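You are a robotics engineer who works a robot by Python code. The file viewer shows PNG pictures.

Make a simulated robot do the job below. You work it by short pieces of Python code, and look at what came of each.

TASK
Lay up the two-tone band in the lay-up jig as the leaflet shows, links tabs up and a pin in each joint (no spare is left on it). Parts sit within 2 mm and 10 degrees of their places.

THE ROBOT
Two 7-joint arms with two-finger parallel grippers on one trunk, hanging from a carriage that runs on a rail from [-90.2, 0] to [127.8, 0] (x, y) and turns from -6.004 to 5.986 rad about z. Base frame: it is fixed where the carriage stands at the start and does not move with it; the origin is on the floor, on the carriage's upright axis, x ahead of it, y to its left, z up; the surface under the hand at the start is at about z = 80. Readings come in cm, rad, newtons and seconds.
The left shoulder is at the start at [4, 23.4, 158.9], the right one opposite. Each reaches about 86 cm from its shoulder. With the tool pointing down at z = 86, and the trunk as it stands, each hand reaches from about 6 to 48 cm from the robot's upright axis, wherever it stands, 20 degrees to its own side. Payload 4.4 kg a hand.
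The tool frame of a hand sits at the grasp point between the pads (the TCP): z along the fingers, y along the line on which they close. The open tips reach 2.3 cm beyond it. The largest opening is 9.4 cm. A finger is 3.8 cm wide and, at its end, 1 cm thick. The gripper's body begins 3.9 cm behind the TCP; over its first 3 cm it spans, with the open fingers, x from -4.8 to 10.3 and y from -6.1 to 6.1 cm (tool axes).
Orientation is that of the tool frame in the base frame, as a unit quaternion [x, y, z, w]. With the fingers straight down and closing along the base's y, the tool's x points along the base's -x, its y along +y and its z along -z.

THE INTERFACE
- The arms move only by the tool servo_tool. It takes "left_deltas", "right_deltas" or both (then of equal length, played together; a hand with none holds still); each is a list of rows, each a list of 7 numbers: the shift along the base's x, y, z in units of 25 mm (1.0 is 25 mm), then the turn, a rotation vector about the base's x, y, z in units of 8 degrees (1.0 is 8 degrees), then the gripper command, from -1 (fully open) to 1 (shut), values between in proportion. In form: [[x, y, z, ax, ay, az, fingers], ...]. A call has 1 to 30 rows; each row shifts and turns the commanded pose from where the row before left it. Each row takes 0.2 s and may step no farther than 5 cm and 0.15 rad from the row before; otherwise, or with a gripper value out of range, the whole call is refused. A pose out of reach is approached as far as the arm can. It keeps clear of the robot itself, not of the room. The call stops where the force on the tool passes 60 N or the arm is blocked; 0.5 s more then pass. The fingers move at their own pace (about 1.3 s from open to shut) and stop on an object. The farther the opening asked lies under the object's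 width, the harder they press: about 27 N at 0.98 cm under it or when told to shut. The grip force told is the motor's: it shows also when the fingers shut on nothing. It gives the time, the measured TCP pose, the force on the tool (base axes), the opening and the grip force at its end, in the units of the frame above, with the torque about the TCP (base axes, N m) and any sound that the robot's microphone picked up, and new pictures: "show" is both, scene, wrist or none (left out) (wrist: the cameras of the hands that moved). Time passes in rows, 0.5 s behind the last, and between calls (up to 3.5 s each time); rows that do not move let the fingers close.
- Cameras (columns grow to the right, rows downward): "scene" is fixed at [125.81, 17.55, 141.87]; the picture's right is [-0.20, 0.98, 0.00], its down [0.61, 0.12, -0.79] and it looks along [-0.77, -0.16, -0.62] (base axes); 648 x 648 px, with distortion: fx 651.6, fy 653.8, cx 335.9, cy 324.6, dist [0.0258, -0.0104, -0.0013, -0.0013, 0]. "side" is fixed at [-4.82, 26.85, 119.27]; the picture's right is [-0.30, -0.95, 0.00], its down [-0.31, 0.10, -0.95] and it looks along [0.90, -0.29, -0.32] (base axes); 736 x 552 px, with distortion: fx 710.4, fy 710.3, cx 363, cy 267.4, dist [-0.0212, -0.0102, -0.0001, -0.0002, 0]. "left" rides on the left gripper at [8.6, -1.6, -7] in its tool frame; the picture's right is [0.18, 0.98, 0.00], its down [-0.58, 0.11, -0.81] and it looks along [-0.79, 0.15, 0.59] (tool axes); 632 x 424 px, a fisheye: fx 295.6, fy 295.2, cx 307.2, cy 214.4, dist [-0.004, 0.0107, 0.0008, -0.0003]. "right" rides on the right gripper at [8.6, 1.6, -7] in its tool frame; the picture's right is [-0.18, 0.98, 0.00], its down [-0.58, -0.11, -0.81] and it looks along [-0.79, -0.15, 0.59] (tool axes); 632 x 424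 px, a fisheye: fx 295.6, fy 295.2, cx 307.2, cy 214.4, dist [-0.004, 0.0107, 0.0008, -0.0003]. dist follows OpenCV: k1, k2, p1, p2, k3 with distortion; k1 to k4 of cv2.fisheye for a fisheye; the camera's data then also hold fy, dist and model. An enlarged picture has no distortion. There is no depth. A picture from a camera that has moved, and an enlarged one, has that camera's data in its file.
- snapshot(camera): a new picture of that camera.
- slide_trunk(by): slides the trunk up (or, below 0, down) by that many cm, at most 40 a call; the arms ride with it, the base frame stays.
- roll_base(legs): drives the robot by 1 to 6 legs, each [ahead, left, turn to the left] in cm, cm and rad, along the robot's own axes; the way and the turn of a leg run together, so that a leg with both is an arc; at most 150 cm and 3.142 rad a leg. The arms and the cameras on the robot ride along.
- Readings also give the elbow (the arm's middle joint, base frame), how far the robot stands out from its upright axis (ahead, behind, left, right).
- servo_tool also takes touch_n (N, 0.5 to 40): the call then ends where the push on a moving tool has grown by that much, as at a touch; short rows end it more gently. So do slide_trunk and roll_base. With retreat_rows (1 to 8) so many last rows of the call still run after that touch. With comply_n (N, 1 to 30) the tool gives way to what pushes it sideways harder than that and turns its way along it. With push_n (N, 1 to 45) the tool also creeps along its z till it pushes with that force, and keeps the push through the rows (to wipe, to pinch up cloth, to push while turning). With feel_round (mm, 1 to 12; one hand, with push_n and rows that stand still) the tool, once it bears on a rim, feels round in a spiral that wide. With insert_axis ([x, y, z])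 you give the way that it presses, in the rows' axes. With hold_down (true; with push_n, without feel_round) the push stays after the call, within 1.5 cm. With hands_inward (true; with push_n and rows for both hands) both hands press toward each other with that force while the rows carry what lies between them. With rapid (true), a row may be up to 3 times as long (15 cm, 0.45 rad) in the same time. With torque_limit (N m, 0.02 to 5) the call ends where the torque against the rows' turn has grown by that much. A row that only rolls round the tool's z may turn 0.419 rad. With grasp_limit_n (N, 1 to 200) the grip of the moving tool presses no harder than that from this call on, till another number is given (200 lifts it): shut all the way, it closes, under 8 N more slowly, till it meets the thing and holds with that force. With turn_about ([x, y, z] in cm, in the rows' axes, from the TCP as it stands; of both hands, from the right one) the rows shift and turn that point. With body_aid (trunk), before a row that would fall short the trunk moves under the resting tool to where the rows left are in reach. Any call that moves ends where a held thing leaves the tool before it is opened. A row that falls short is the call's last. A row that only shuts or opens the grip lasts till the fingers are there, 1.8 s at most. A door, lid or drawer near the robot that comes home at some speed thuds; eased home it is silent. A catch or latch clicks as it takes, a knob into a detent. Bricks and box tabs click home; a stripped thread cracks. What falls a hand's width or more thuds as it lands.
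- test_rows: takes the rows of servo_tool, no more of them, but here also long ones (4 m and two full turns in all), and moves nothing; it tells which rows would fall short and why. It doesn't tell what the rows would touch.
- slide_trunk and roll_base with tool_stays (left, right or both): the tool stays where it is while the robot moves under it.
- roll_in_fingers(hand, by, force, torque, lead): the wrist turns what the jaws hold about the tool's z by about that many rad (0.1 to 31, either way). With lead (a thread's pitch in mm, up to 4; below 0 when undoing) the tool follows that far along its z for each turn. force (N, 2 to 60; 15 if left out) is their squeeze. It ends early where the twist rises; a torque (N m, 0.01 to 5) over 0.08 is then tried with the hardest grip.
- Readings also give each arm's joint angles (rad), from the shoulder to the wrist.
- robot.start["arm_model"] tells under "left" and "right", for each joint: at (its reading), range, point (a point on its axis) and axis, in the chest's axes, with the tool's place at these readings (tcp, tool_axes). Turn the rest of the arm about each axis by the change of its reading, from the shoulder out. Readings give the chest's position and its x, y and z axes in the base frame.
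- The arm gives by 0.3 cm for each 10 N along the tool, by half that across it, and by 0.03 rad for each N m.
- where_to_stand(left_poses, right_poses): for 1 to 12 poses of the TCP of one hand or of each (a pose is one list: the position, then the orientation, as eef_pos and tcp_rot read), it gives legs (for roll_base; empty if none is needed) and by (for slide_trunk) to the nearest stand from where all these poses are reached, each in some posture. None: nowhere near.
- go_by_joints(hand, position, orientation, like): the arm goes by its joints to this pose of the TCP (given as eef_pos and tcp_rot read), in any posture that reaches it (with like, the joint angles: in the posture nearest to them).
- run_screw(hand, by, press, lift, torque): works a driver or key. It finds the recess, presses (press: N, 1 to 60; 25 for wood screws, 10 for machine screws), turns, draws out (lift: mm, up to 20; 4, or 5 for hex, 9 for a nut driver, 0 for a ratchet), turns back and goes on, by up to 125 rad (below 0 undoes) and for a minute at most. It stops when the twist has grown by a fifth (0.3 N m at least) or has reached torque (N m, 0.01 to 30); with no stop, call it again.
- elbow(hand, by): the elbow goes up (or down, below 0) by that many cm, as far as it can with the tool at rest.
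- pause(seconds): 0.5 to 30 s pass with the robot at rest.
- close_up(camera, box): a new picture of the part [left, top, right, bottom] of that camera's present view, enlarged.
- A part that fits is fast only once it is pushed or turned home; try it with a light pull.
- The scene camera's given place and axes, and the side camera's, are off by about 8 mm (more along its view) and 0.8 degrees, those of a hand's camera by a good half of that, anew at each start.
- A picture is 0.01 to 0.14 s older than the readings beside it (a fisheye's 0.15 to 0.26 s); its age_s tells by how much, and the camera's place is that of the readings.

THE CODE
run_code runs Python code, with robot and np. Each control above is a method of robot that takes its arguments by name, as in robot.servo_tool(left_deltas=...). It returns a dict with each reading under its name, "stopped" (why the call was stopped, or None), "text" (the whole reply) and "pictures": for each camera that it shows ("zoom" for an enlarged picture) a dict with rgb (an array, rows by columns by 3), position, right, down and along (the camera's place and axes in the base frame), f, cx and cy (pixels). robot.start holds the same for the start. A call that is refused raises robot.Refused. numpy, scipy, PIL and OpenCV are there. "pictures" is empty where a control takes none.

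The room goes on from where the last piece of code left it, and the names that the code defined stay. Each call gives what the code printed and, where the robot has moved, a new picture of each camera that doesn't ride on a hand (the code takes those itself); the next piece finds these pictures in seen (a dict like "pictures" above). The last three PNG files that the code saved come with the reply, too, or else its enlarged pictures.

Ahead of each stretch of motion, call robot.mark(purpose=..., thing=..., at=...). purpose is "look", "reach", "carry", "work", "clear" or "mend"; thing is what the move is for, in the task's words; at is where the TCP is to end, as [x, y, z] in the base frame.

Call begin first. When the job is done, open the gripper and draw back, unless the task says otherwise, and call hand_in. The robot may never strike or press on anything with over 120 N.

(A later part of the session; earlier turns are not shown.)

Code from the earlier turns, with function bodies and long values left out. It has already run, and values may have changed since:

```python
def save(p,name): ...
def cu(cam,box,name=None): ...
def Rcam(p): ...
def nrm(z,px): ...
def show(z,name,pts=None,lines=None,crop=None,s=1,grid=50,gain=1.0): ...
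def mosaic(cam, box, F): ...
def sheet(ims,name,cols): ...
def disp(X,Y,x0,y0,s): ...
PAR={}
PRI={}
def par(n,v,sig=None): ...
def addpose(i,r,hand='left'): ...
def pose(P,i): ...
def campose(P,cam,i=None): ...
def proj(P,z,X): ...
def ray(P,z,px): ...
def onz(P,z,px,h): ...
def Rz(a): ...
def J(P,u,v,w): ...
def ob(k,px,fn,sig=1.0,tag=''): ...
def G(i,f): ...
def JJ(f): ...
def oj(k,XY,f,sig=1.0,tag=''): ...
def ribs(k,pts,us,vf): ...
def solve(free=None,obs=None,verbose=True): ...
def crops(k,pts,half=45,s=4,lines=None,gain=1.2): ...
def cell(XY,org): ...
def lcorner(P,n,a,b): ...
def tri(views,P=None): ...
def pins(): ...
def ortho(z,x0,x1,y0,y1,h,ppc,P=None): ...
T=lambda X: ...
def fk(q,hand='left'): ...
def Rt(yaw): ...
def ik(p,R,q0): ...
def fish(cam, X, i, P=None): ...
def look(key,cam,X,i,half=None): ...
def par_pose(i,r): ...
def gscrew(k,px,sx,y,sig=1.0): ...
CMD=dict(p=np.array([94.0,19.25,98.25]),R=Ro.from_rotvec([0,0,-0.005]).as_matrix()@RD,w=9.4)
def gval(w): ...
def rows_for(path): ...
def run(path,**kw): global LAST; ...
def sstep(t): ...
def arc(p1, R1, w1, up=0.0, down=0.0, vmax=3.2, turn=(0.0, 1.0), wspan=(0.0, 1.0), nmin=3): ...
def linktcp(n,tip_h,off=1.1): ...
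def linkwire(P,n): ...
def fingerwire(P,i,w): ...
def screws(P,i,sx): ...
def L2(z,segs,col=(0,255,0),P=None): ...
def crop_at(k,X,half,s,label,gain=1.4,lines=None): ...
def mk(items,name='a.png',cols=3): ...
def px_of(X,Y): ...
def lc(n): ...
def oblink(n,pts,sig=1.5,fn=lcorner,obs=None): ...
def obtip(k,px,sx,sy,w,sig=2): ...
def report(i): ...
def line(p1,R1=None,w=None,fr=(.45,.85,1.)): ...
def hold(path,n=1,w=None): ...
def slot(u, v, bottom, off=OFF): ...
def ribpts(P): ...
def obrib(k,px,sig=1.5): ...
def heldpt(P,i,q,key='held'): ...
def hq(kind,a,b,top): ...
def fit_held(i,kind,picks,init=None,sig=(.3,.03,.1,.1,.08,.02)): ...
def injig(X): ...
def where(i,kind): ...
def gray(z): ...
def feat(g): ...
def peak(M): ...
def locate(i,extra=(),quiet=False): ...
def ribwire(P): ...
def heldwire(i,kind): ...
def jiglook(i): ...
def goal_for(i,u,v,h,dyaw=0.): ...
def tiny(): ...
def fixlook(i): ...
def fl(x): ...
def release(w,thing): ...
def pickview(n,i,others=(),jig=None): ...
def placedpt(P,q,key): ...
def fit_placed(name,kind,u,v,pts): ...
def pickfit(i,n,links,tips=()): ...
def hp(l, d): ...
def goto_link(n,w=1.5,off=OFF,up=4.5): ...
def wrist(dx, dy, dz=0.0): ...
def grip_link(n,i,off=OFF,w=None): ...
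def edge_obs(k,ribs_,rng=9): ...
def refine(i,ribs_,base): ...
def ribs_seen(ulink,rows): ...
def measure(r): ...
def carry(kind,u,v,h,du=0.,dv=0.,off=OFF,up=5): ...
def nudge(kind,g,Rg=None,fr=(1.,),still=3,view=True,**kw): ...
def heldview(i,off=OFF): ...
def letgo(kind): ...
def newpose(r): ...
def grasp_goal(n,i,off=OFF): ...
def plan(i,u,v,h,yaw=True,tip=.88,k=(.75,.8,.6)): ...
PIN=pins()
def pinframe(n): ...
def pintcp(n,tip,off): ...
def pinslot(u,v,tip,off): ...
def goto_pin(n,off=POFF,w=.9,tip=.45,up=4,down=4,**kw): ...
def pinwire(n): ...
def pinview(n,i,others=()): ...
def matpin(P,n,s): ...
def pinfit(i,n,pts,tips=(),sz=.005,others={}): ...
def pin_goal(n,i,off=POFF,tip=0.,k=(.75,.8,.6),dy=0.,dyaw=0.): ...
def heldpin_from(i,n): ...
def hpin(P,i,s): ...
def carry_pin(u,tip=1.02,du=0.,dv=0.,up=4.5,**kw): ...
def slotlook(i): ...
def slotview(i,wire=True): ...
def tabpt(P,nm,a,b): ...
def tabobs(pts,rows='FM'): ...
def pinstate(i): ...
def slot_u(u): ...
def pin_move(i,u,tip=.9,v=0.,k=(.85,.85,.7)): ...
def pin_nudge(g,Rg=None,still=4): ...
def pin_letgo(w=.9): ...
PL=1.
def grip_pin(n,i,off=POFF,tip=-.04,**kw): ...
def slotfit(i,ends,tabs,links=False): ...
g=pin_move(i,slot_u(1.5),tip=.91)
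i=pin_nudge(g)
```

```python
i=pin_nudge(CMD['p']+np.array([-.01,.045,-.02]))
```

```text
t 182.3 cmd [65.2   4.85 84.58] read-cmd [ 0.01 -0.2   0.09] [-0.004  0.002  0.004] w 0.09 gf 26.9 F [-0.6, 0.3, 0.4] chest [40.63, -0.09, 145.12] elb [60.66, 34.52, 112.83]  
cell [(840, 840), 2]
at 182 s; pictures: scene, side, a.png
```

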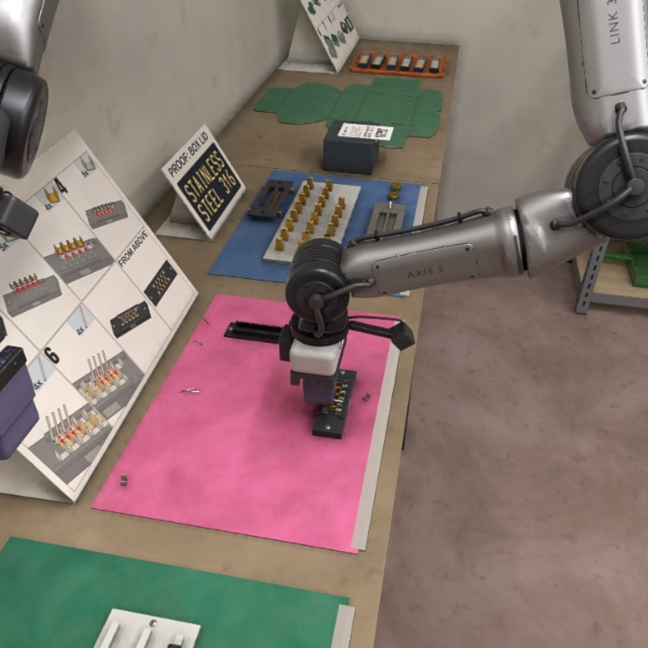

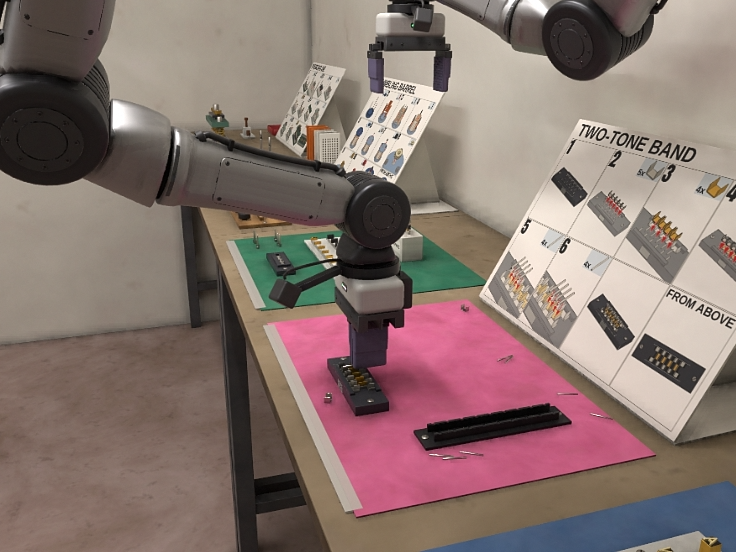

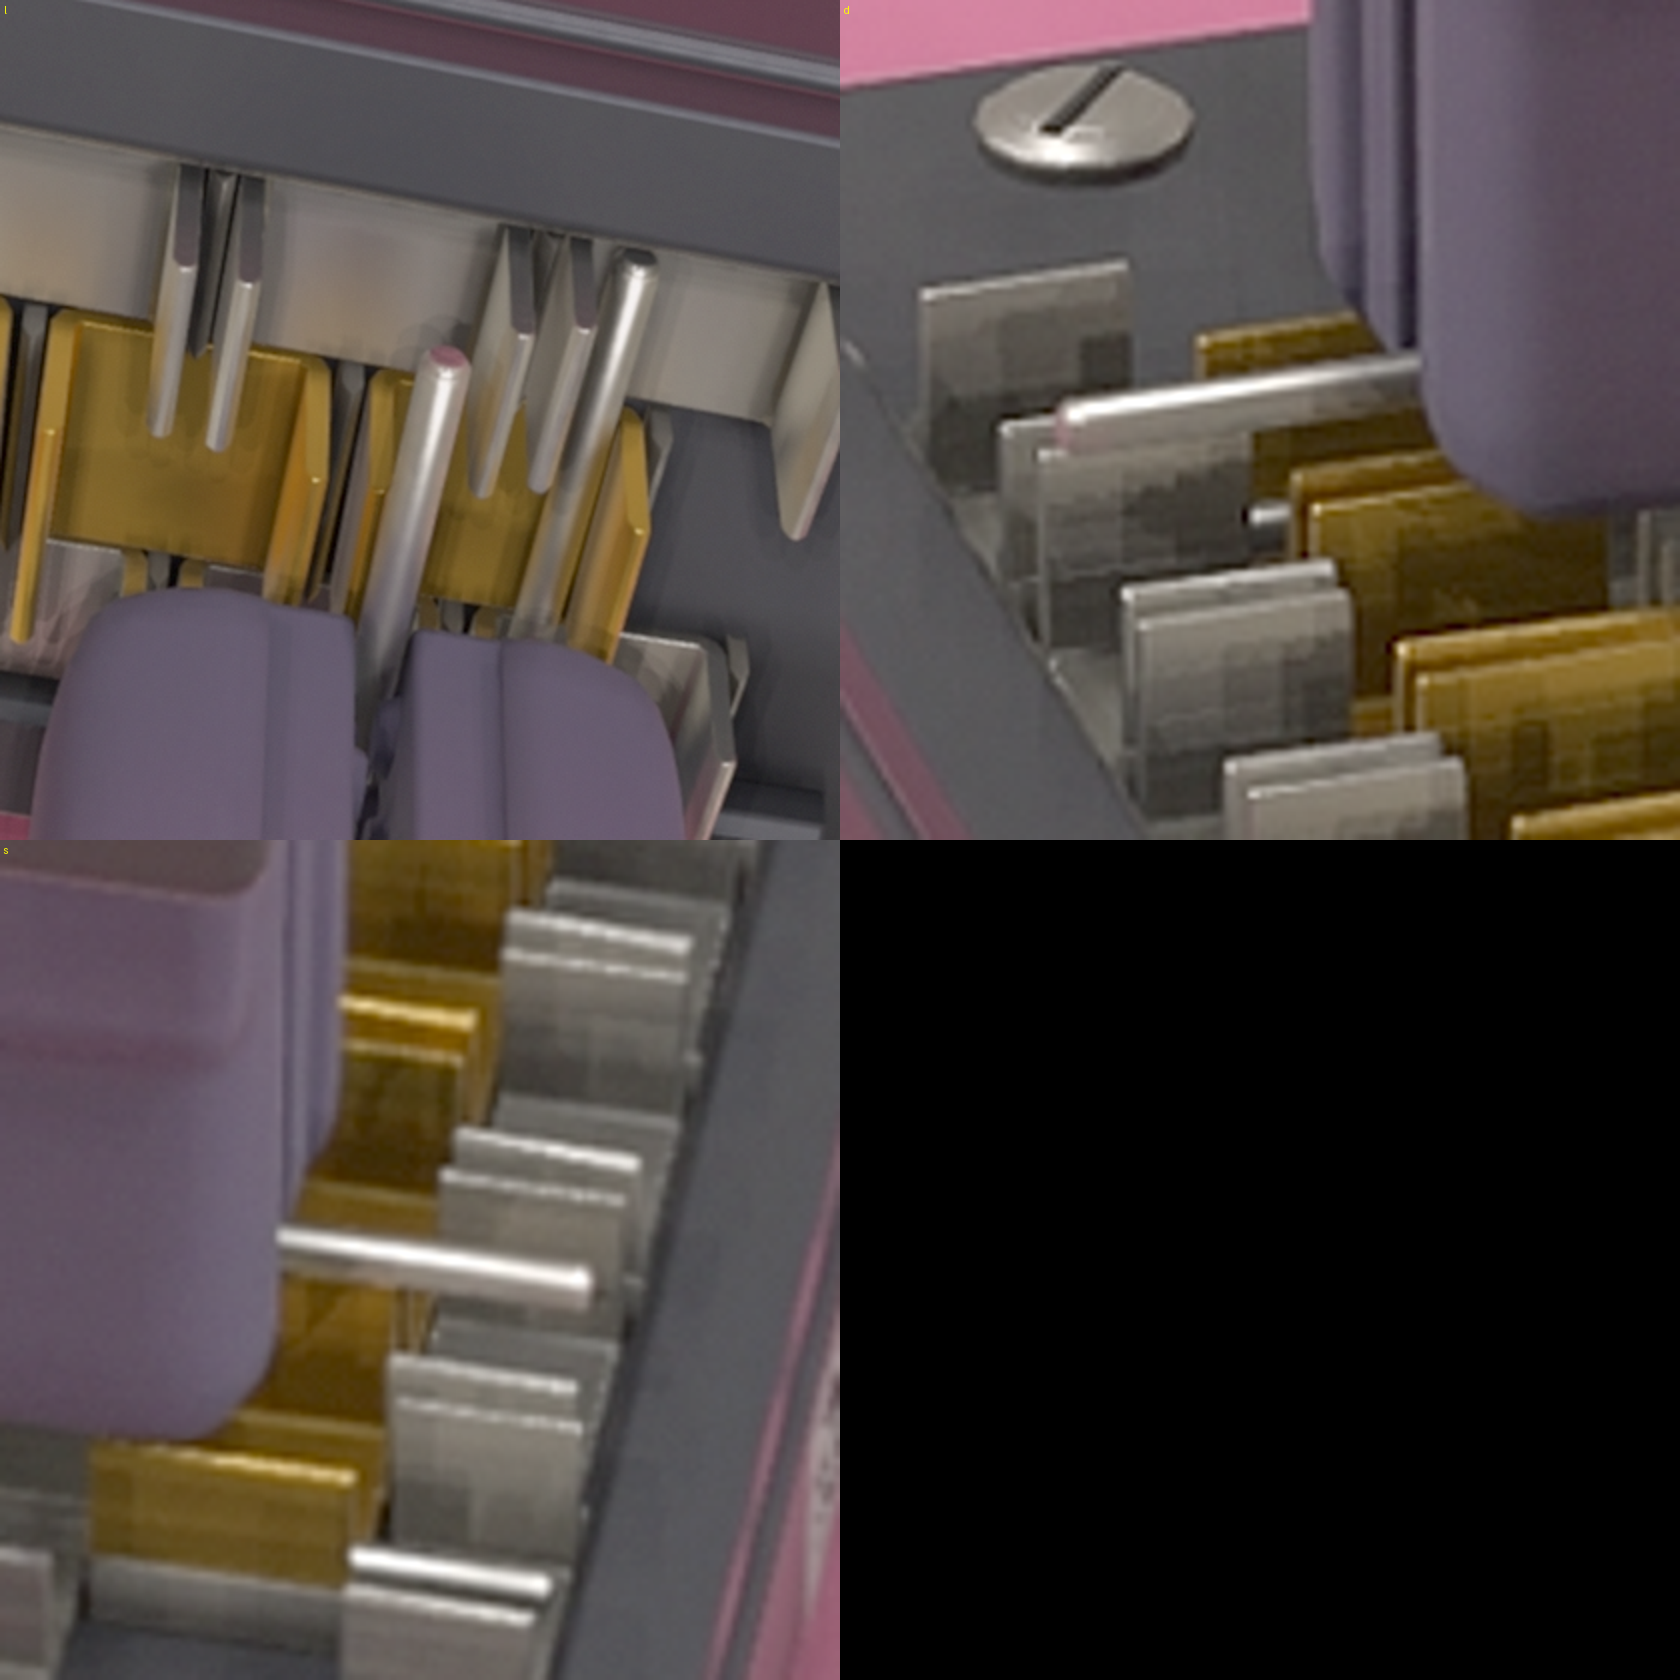

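```python
c,e=slotfit(i,[(448,357),(1062,430),(594,1288)],[(185,264,'F',1),(160,434,'F',-1),(248,280,'F',1),(217,449,'F',-1),(524,334,'F',1),(481,495,'F',-1),(584,328,'F',1),(540,489,'F',-1),(315,481,'M',1),(378,492,'M',1),(641,531,'M',1)])
def ok(c,u): return abs(c[0]-slot_u(u))<.085 and abs(c[1])<.06
if ok(c,1.5): i=pin_letgo()
else: tiny()
```

```text
tab/l91 0.9; pin/l91 0.5; pin/d91 0.2; pin/s91 0.3
pose [65.2641  4.6972 84.6543] minus cmd [ 0.0645 -0.1521  0.0736] rot [-0.0034  0.0026  0.0038] tip over mat 2.149
hp [ 1.8752 -0.0038  2.224  -0.0012  0.0129] sd pose [0.0082 0.0102 0.0139]
pin centre [ 1.414 -0.009  1.031] ends [ 1.421 -1.169  1.05 ] [1.408 1.151 1.012] tip h 0.962
at 182 s; pictures: a.png
```

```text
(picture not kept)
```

```python
i=pin_letgo()
```

```text
t 183.1 cmd [65.2   4.85 84.58] read-cmd [ 0.01 -0.19  0.09] [-0.004  0.002  0.004] w 0.91 gf 0.1 F [0.0, 0.4, -0.7] chest [40.63, -0.09, 145.12] elb [60.66, 34.52, 112.83]  
cell [(840, 840), 2]
at 183 s; pictures: scene, side, a.png
```

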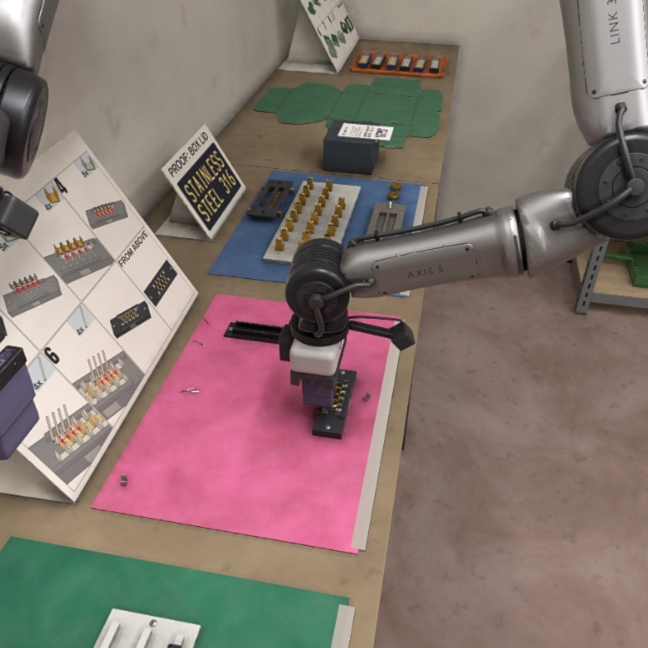

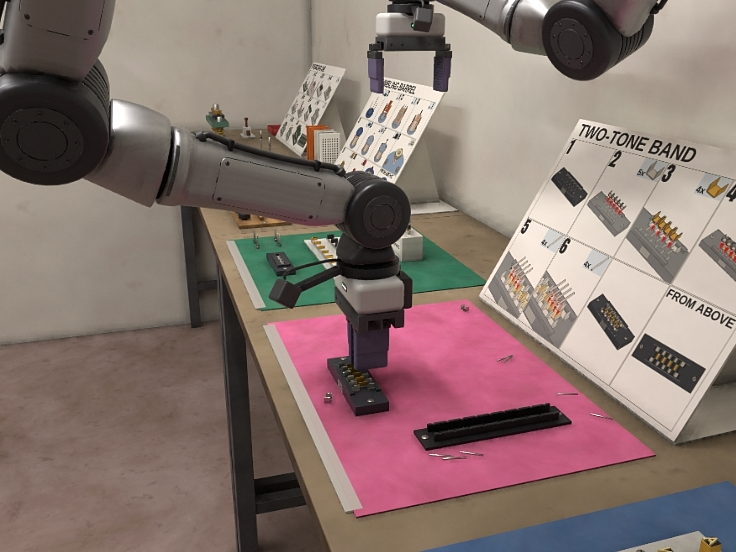

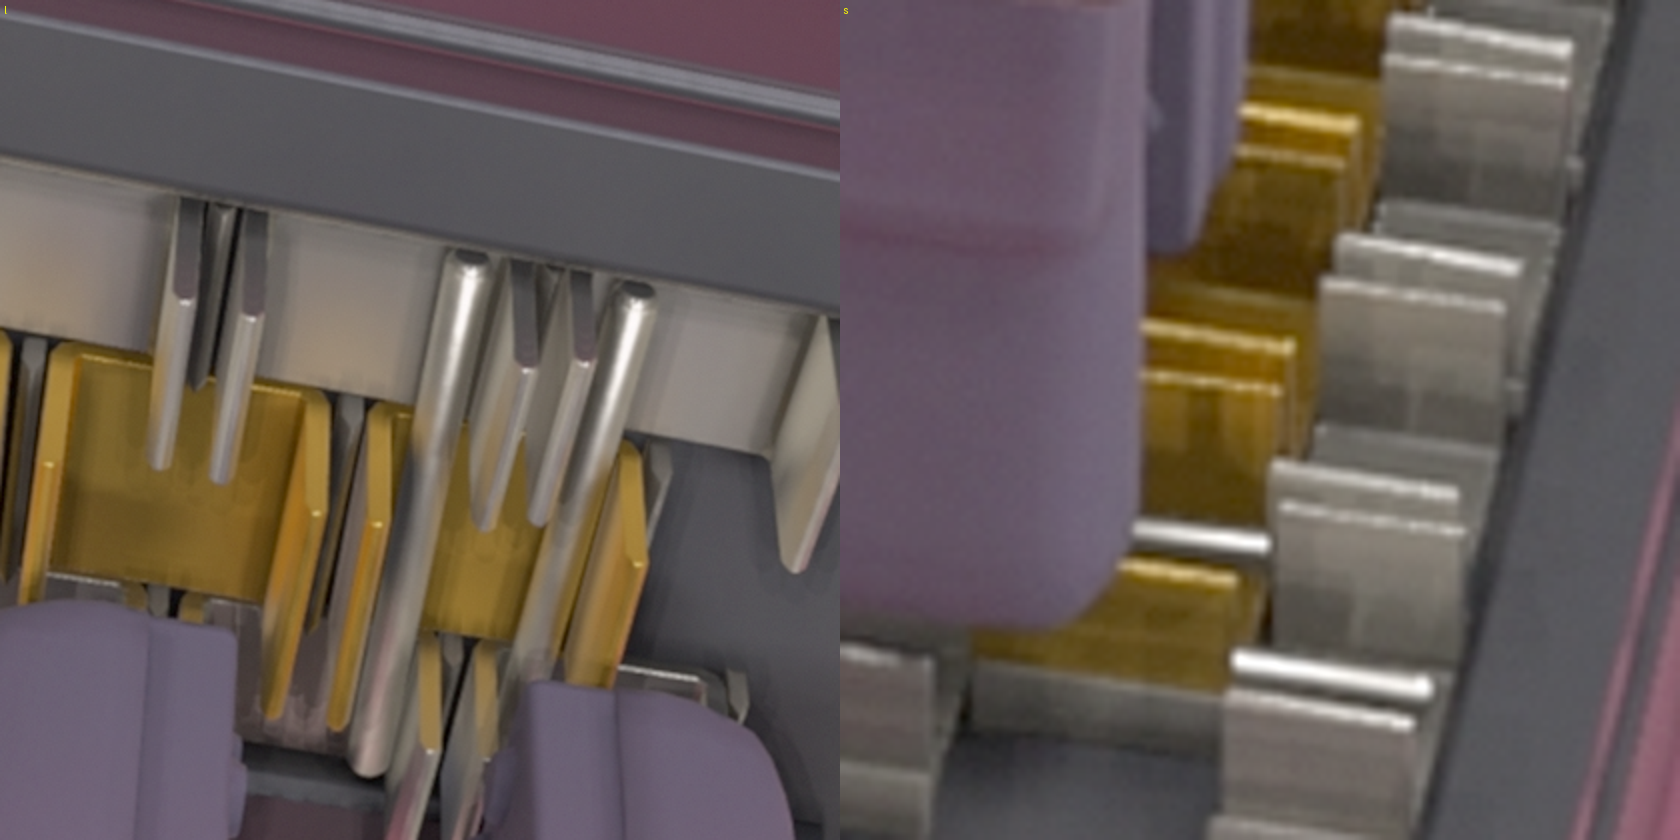

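```python
def clearance(n,off,w,others,dy=0):
    p,R=pintcp(n,0,off); p=p+R[:,1]*dy; out={}
    segs={m:PIN[m] for m in others}; segs['rack']=np.array([[49.70,3.74,80.3],[49.72,-12.56,80.3]])
    for m,e in segs.items():
        q=(e[0]+np.linspace(0,1,200)[:,None]*(e[1]-e[0])-p)@R
        dx=np.maximum(abs(q[:,0])-1.9,0); dyy=np.maximum(abs(q[:,1])-(w/2+1.08),0); out[m]=round(float(np.hypot(dx,dyy).min()-(0 if m=='rack' else .09)),2)
    return out
print(clearance('P4',1.9,.9,['P5','P6']),clearance('P5',2.15,.9,['P6']),clearance('P6',2.1,.7,[]),clearance('P6',2.1,.7,[],-.1),clearance('P6',2.1,.7,[],.1))
n='P4'; i=goto_pin(n,off=1.9); pinview(n,i,('P5','P6'))
```

```text
{'P5': 0.29, 'P6': 1.55, 'rack': 0.54} {'P6': 0.2, 'rack': 0.65} {'rack': 0.05} {'rack': 0.14} {'rack': 0.0}
t 186.0 cmd [46.87 -1.86 82.94] read-cmd [ 0.04 -0.05 -0.05] [-0.002 -0.003  0.002] w 0.91 gf 0.0 F [0.1, 0.6, 0.1] chest [40.63, -0.09, 145.15] elb [55.75, 27.93, 109.22]  
cell [(560, 560), 3]
at 186 s; pictures: scene, side, a.png
```

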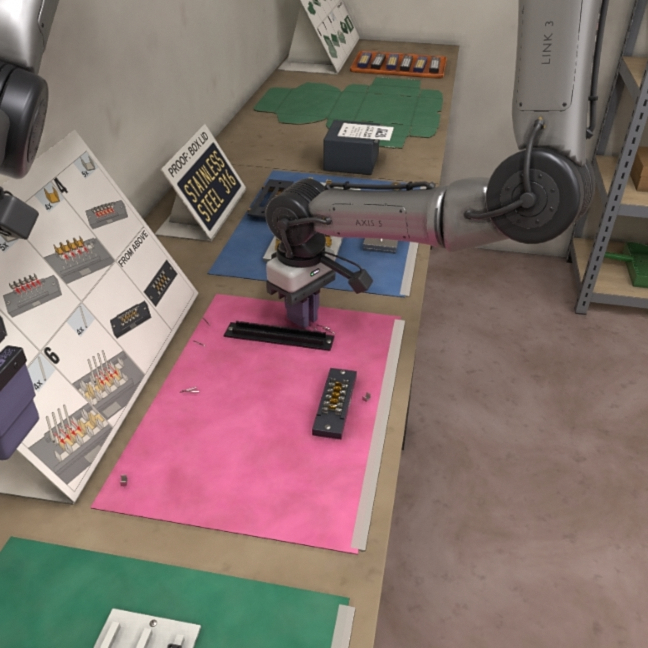

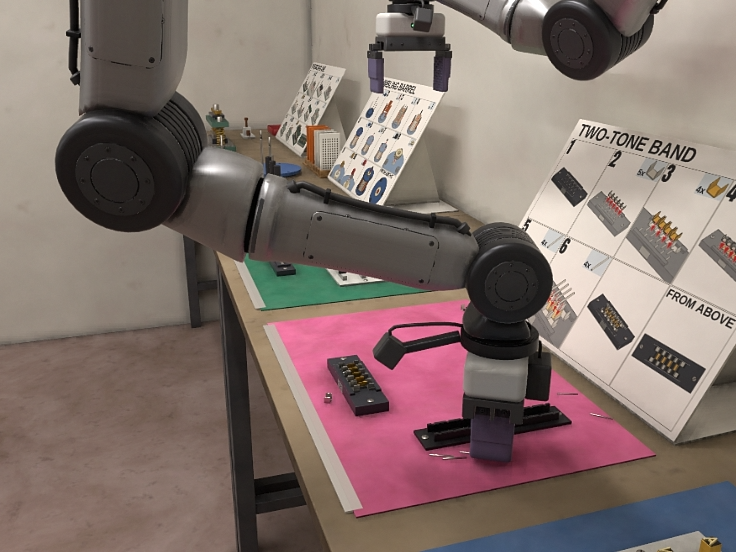

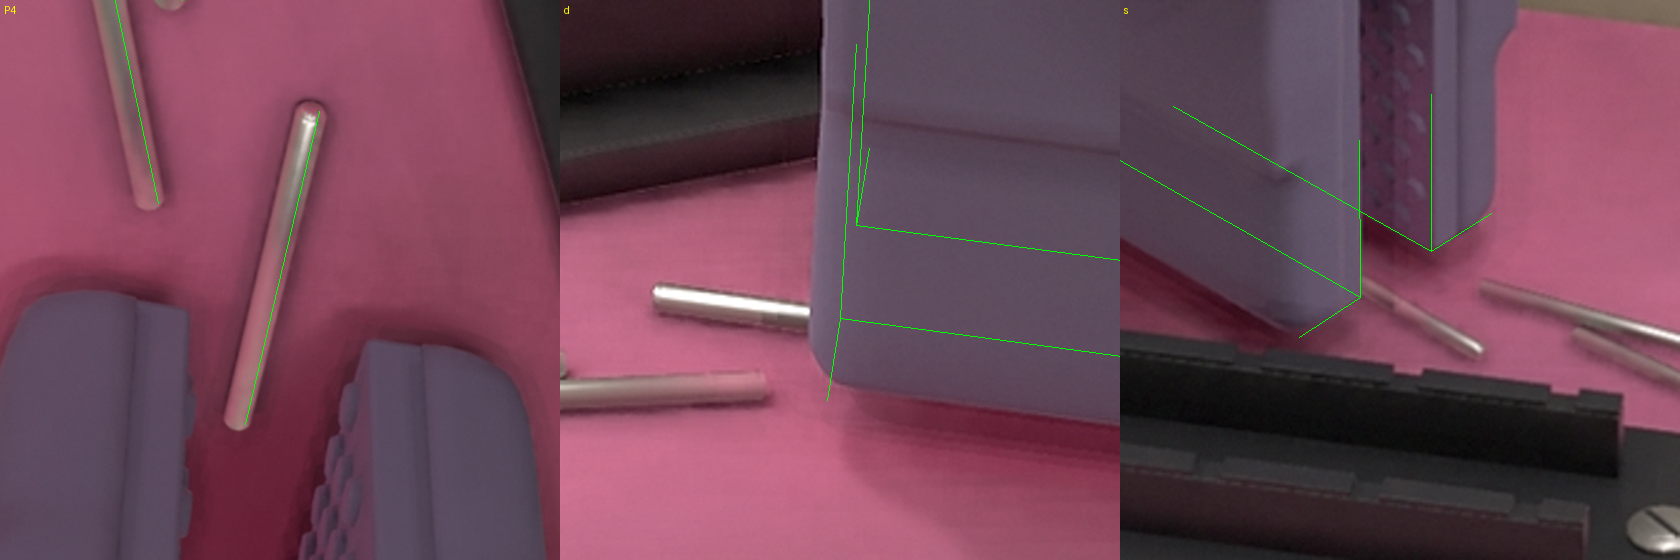

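```python
pinfit(i,n,[(311,109),(237,423),(654,296),(1481,353)],[((1429,251),1,-1),((1359,299),1,1)],others={'P5':[(149,202),(766,385)]})
r=grip_pin(n,i,off=1.87,tip=-.02); i=newpose(r); pinview(n,i)
```

```text
pin/l93 0.3; pin/d93 0.4; pin/s93 0.6; tip/s93 0.4
pose [46.9195 -1.898  82.9816] minus cmd [ 0.0457 -0.0342  0.0456] rot [-0.002  -0.0027  0.0022] tip over mat 0.476
sd [0.0202 0.0162 0.0239]
mP4 [47.8528 -0.252   1.023  -0.0006 -0.0003] in tool [[0.732, -0.066, 2.685], [3.052, -0.047, 2.686]]
mP5 [47.6053  1.6236  1.3532 -0.0008  0.0008] in tool [[2.274, -0.866, 2.683], [4.474, -1.6, 2.678]]
final approach [-0.0292  0.0468 -0.4854]
t 187.9 cmd [46.84 -1.82 82.45] read-cmd [ 0.12 -0.06  0.08] [ 0.001  0.001 -0.002] w 0.12 gf 6.4 F [0.6, 0.6, 1.2] chest [40.62, -0.09, 145.14] elb [55.75, 27.93, 109.22]  
mean F [-0.24, 0.43, 1.44]
cell [(560, 560), 3]
at 188 s; pictures: scene, side, a.png
```

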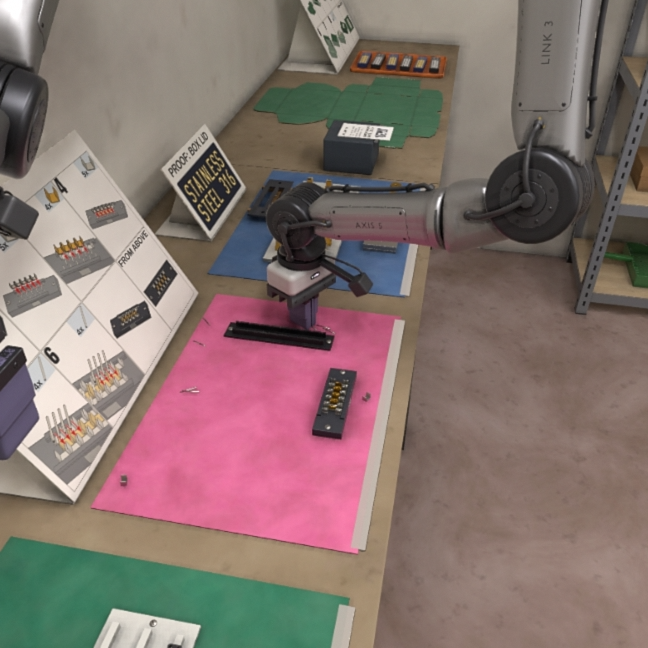

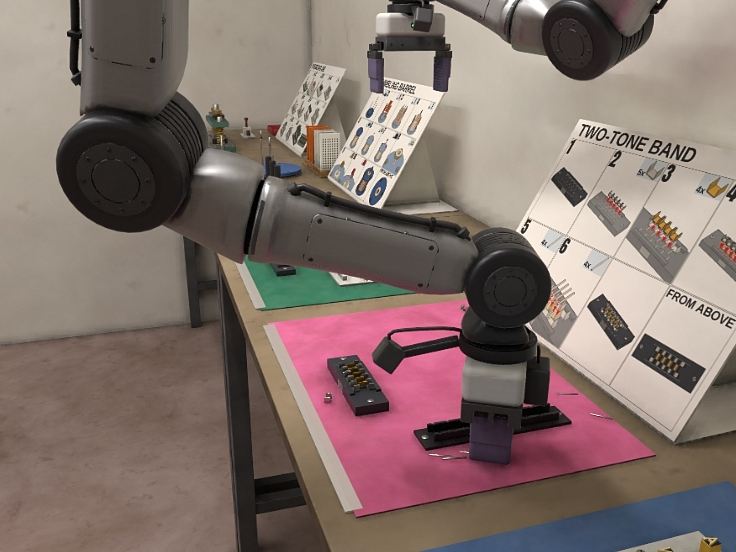

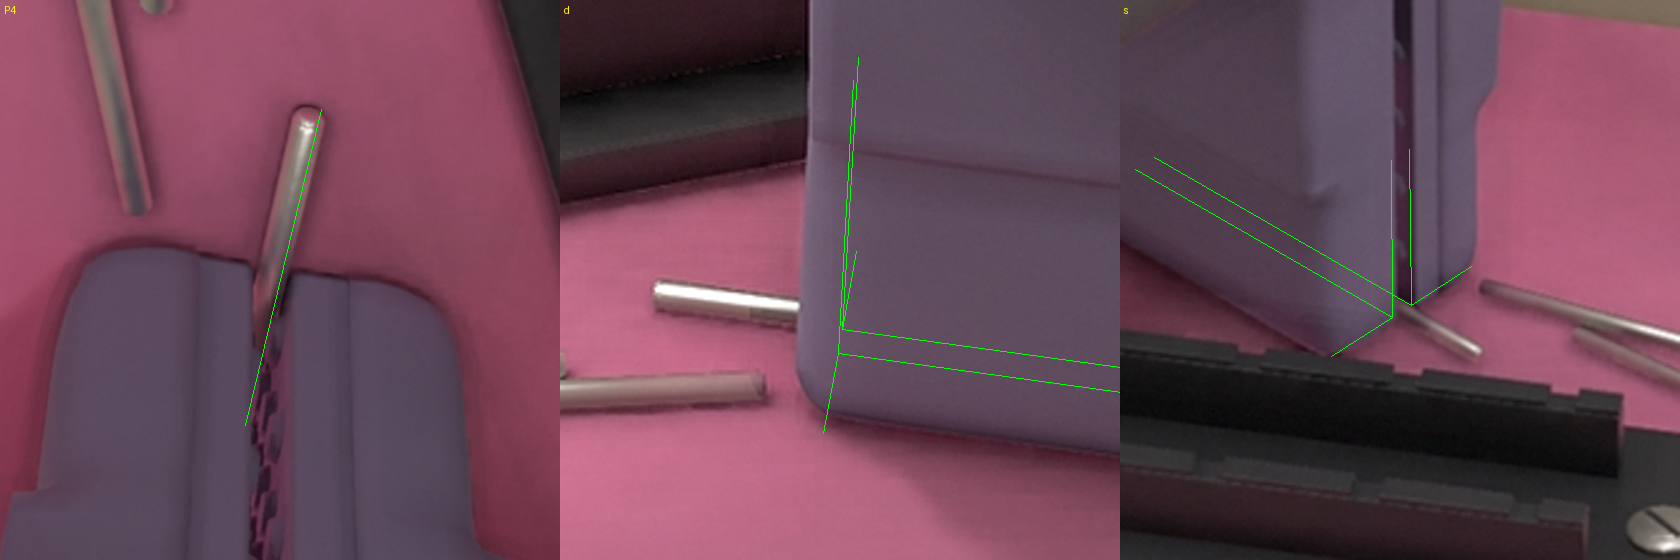

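```python
pinfit(i,n,[(307,114),(655,294),(1480,353)],[((1413,304),1,-1),((1394,316),1,1)])
print(heldpin_from(i,n))
i=carry_pin(.9,tip=1.0,du=-.06,dv=.07); slotview(i,False)
```

```text
pin/l94 0.6; pin/d94 0.5; pin/s94 0.7; tip/s94 0.5
pose [46.9427 -1.7986 82.5428] minus cmd [0.0982 0.0184 0.0923] rot [ 0.0007  0.0007 -0.0027] tip over mat 0.037
sd [0.0259 0.0177 0.0289]
mP4 [47.8569 -0.2612  1.0261  0.0004  0.0004] in tool [[0.628, -0.015, 2.247], [2.948, -0.014, 2.247]]
[ 1.788  -0.0146  2.2471]
t 190.6 cmd [64.67  4.87 84.67] read-cmd [ 0.03 -0.03 -0.02] [-0.002  0.001 -0.001] w 0.14 gf 6.7 F [0.1, -0.3, -0.7] chest [40.63, -0.09, 145.15] elb [60.18, 34.82, 113.07]  
cell [(840, 840), 2]
at 191 s; pictures: scene, side, a.png
```

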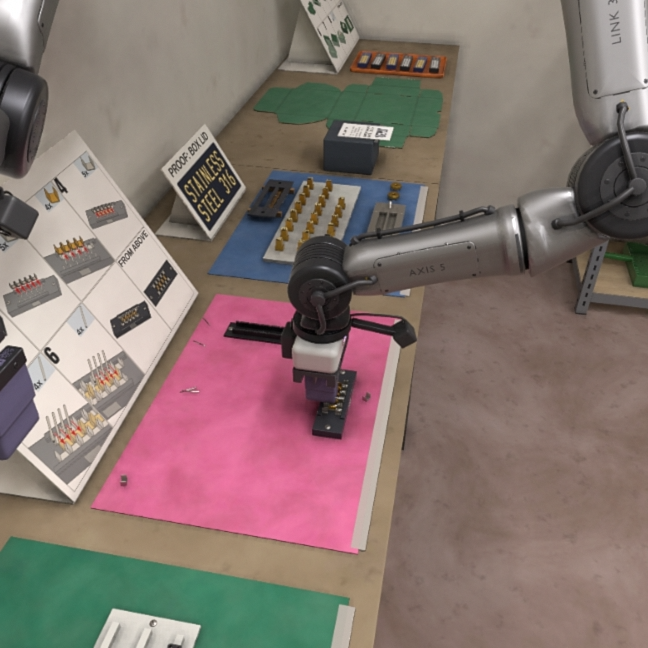

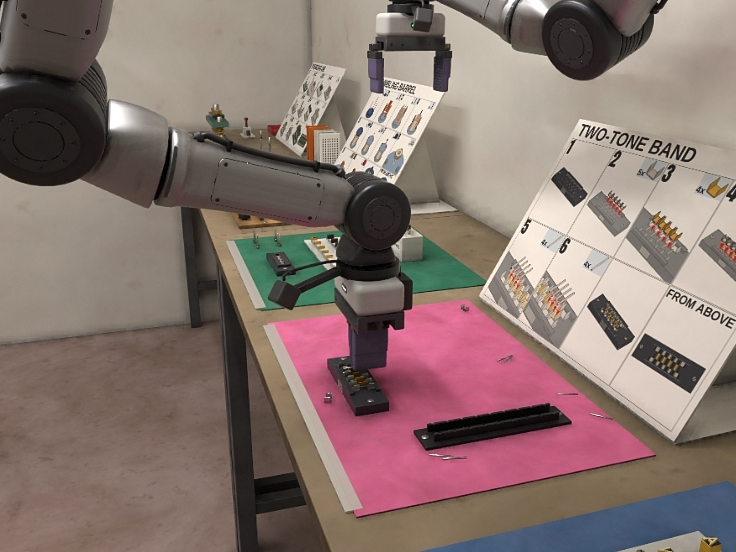

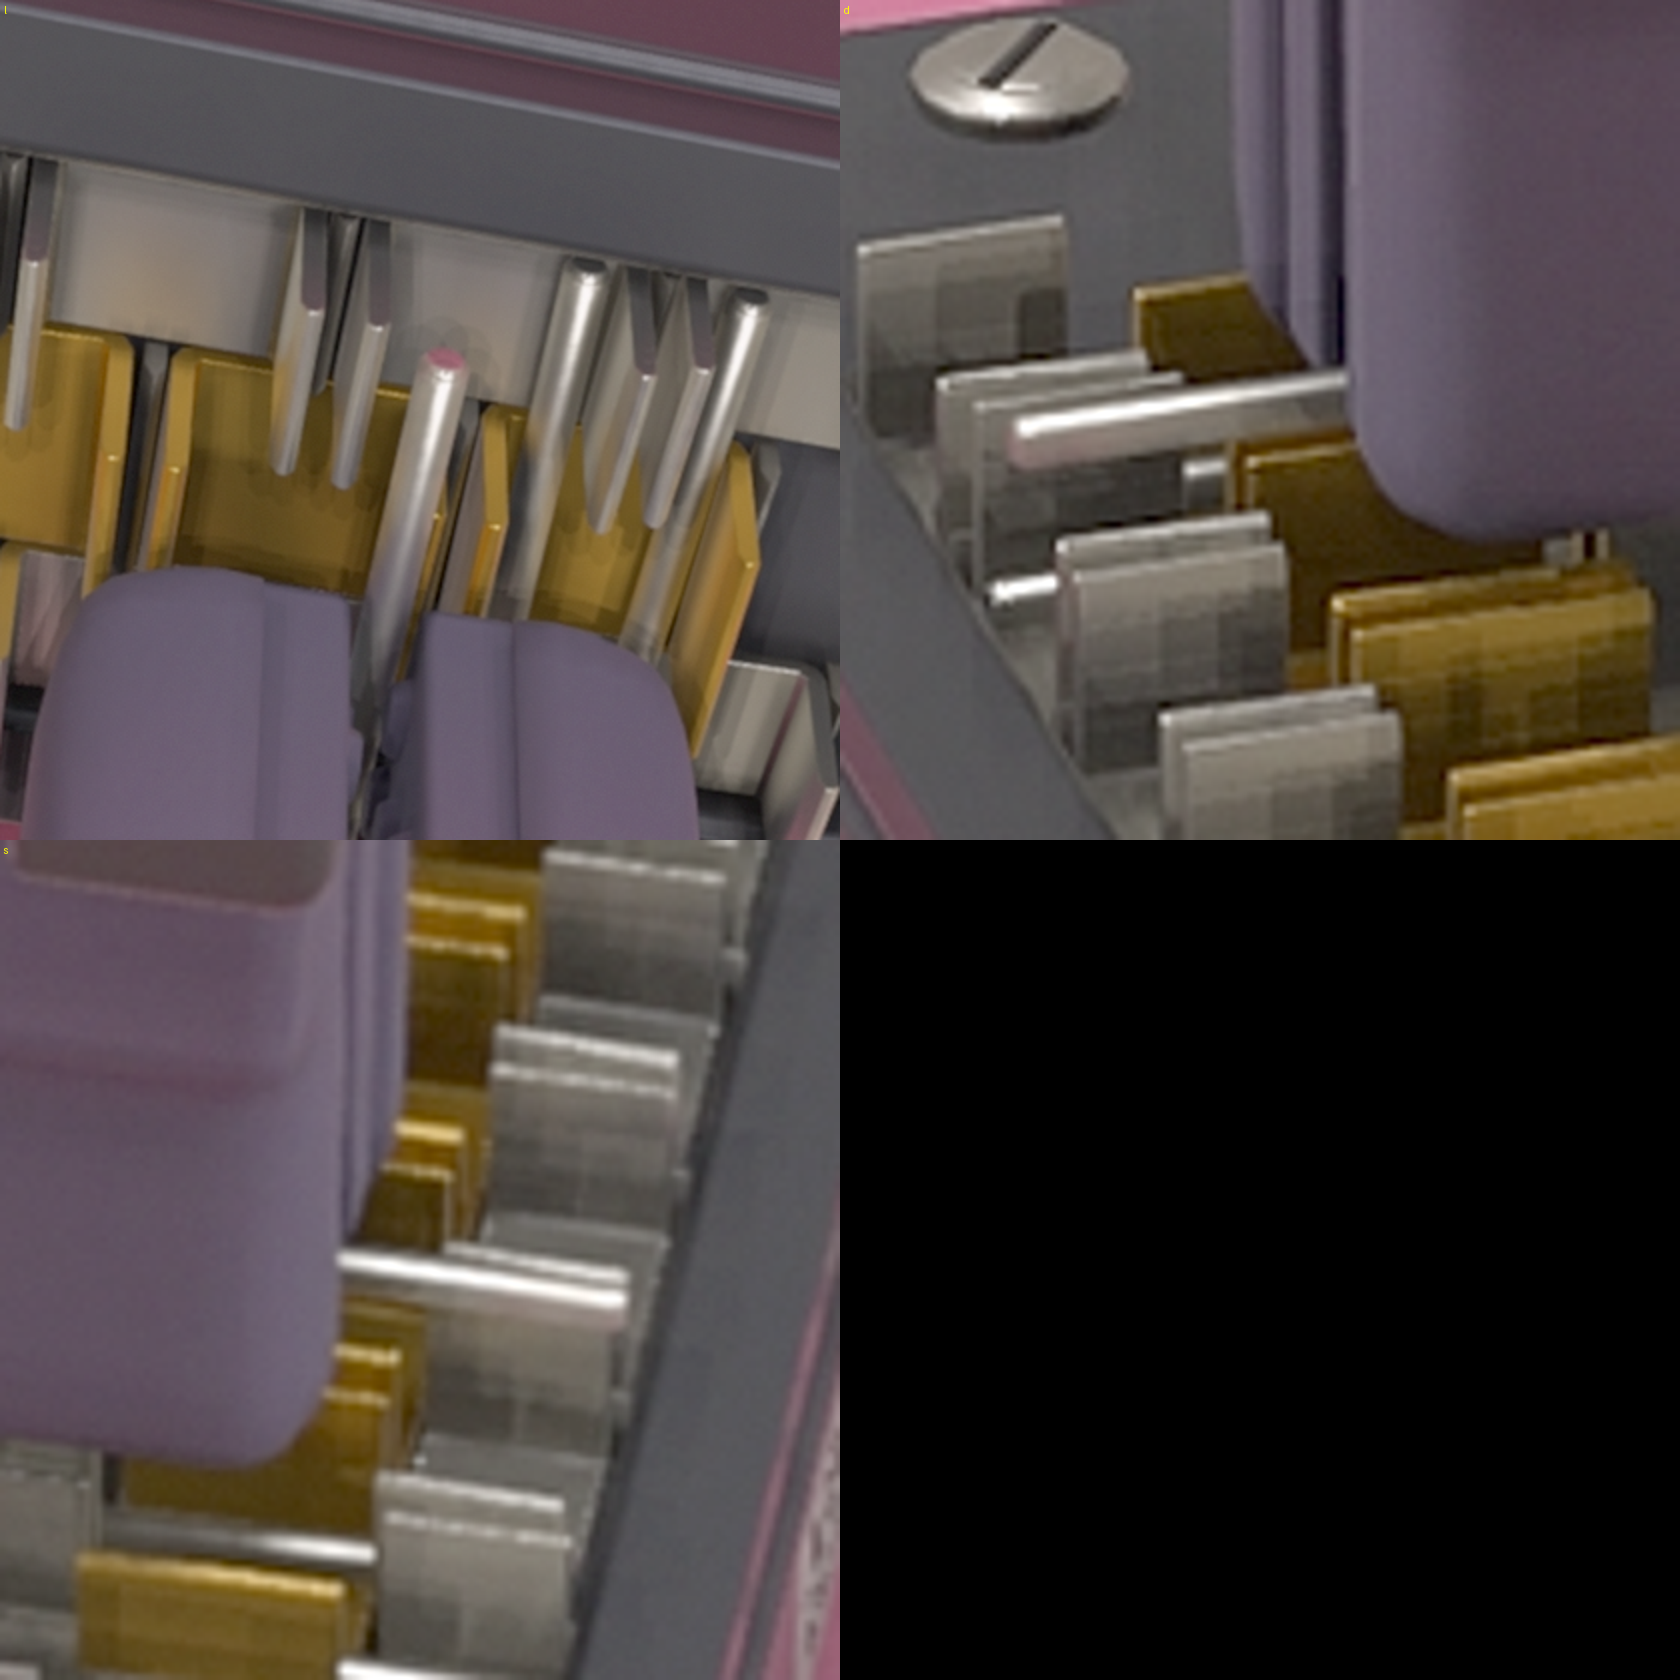

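```python
c,e=slotfit(i,[(445,358),(1012,443),(629,1308)],[(35,260,'F',1),(15,427,'F',-1),(314,311,'F',1),(283,472,'F',-1),(379,324,'F',1),(342,486,'F',-1),(646,376,'F',1),(600,530,'F',-1),(703,368,'F',1),(654,525,'F',-1),(113,459,'M',1),(174,470,'M',1),(495,528,'M',1),(750,565,'M',1)]); print(slot_u(.9))
if ok(c,.9): i=pin_letgo()
else: tiny()
```

```text
tab/l95 1.6; pin/l95 0.0; pin/d95 0.1; pin/s95 0.1
pose [64.7767  4.8775 84.695 ] minus cmd [0.103  0.0028 0.0229] rot [-0.0018  0.0003 -0.0007] tip over mat 2.189
hp [ 1.7849 -0.0043  2.2458 -0.0014 -0.0008] sd pose [0.0074 0.0147 0.0208]
pin centre [0.94  0.085 1.053] ends [ 0.942 -1.075  1.055] [0.938 1.245 1.051] tip h 1.003
0.8859381887968865
at 191 s; pictures: a.png
```

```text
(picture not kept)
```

```python
g=pin_move(i,slot_u(.9),tip=.89); i=pin_nudge(g)
```

```text
move [-0.0387 -0.0766 -0.106 ]
t 191.7 cmd [64.64  4.8  84.57] read-cmd [-0.03 -0.18 -0.06] [-0.002  0.001 -0.001] w 0.14 gf 6.5 F [0.7, -0.3, 0.2] chest [40.63, -0.09, 145.15] elb [60.34, 34.63, 113.1]  
cell [(840, 840), 2]
at 192 s; pictures: scene, side, a.png
```

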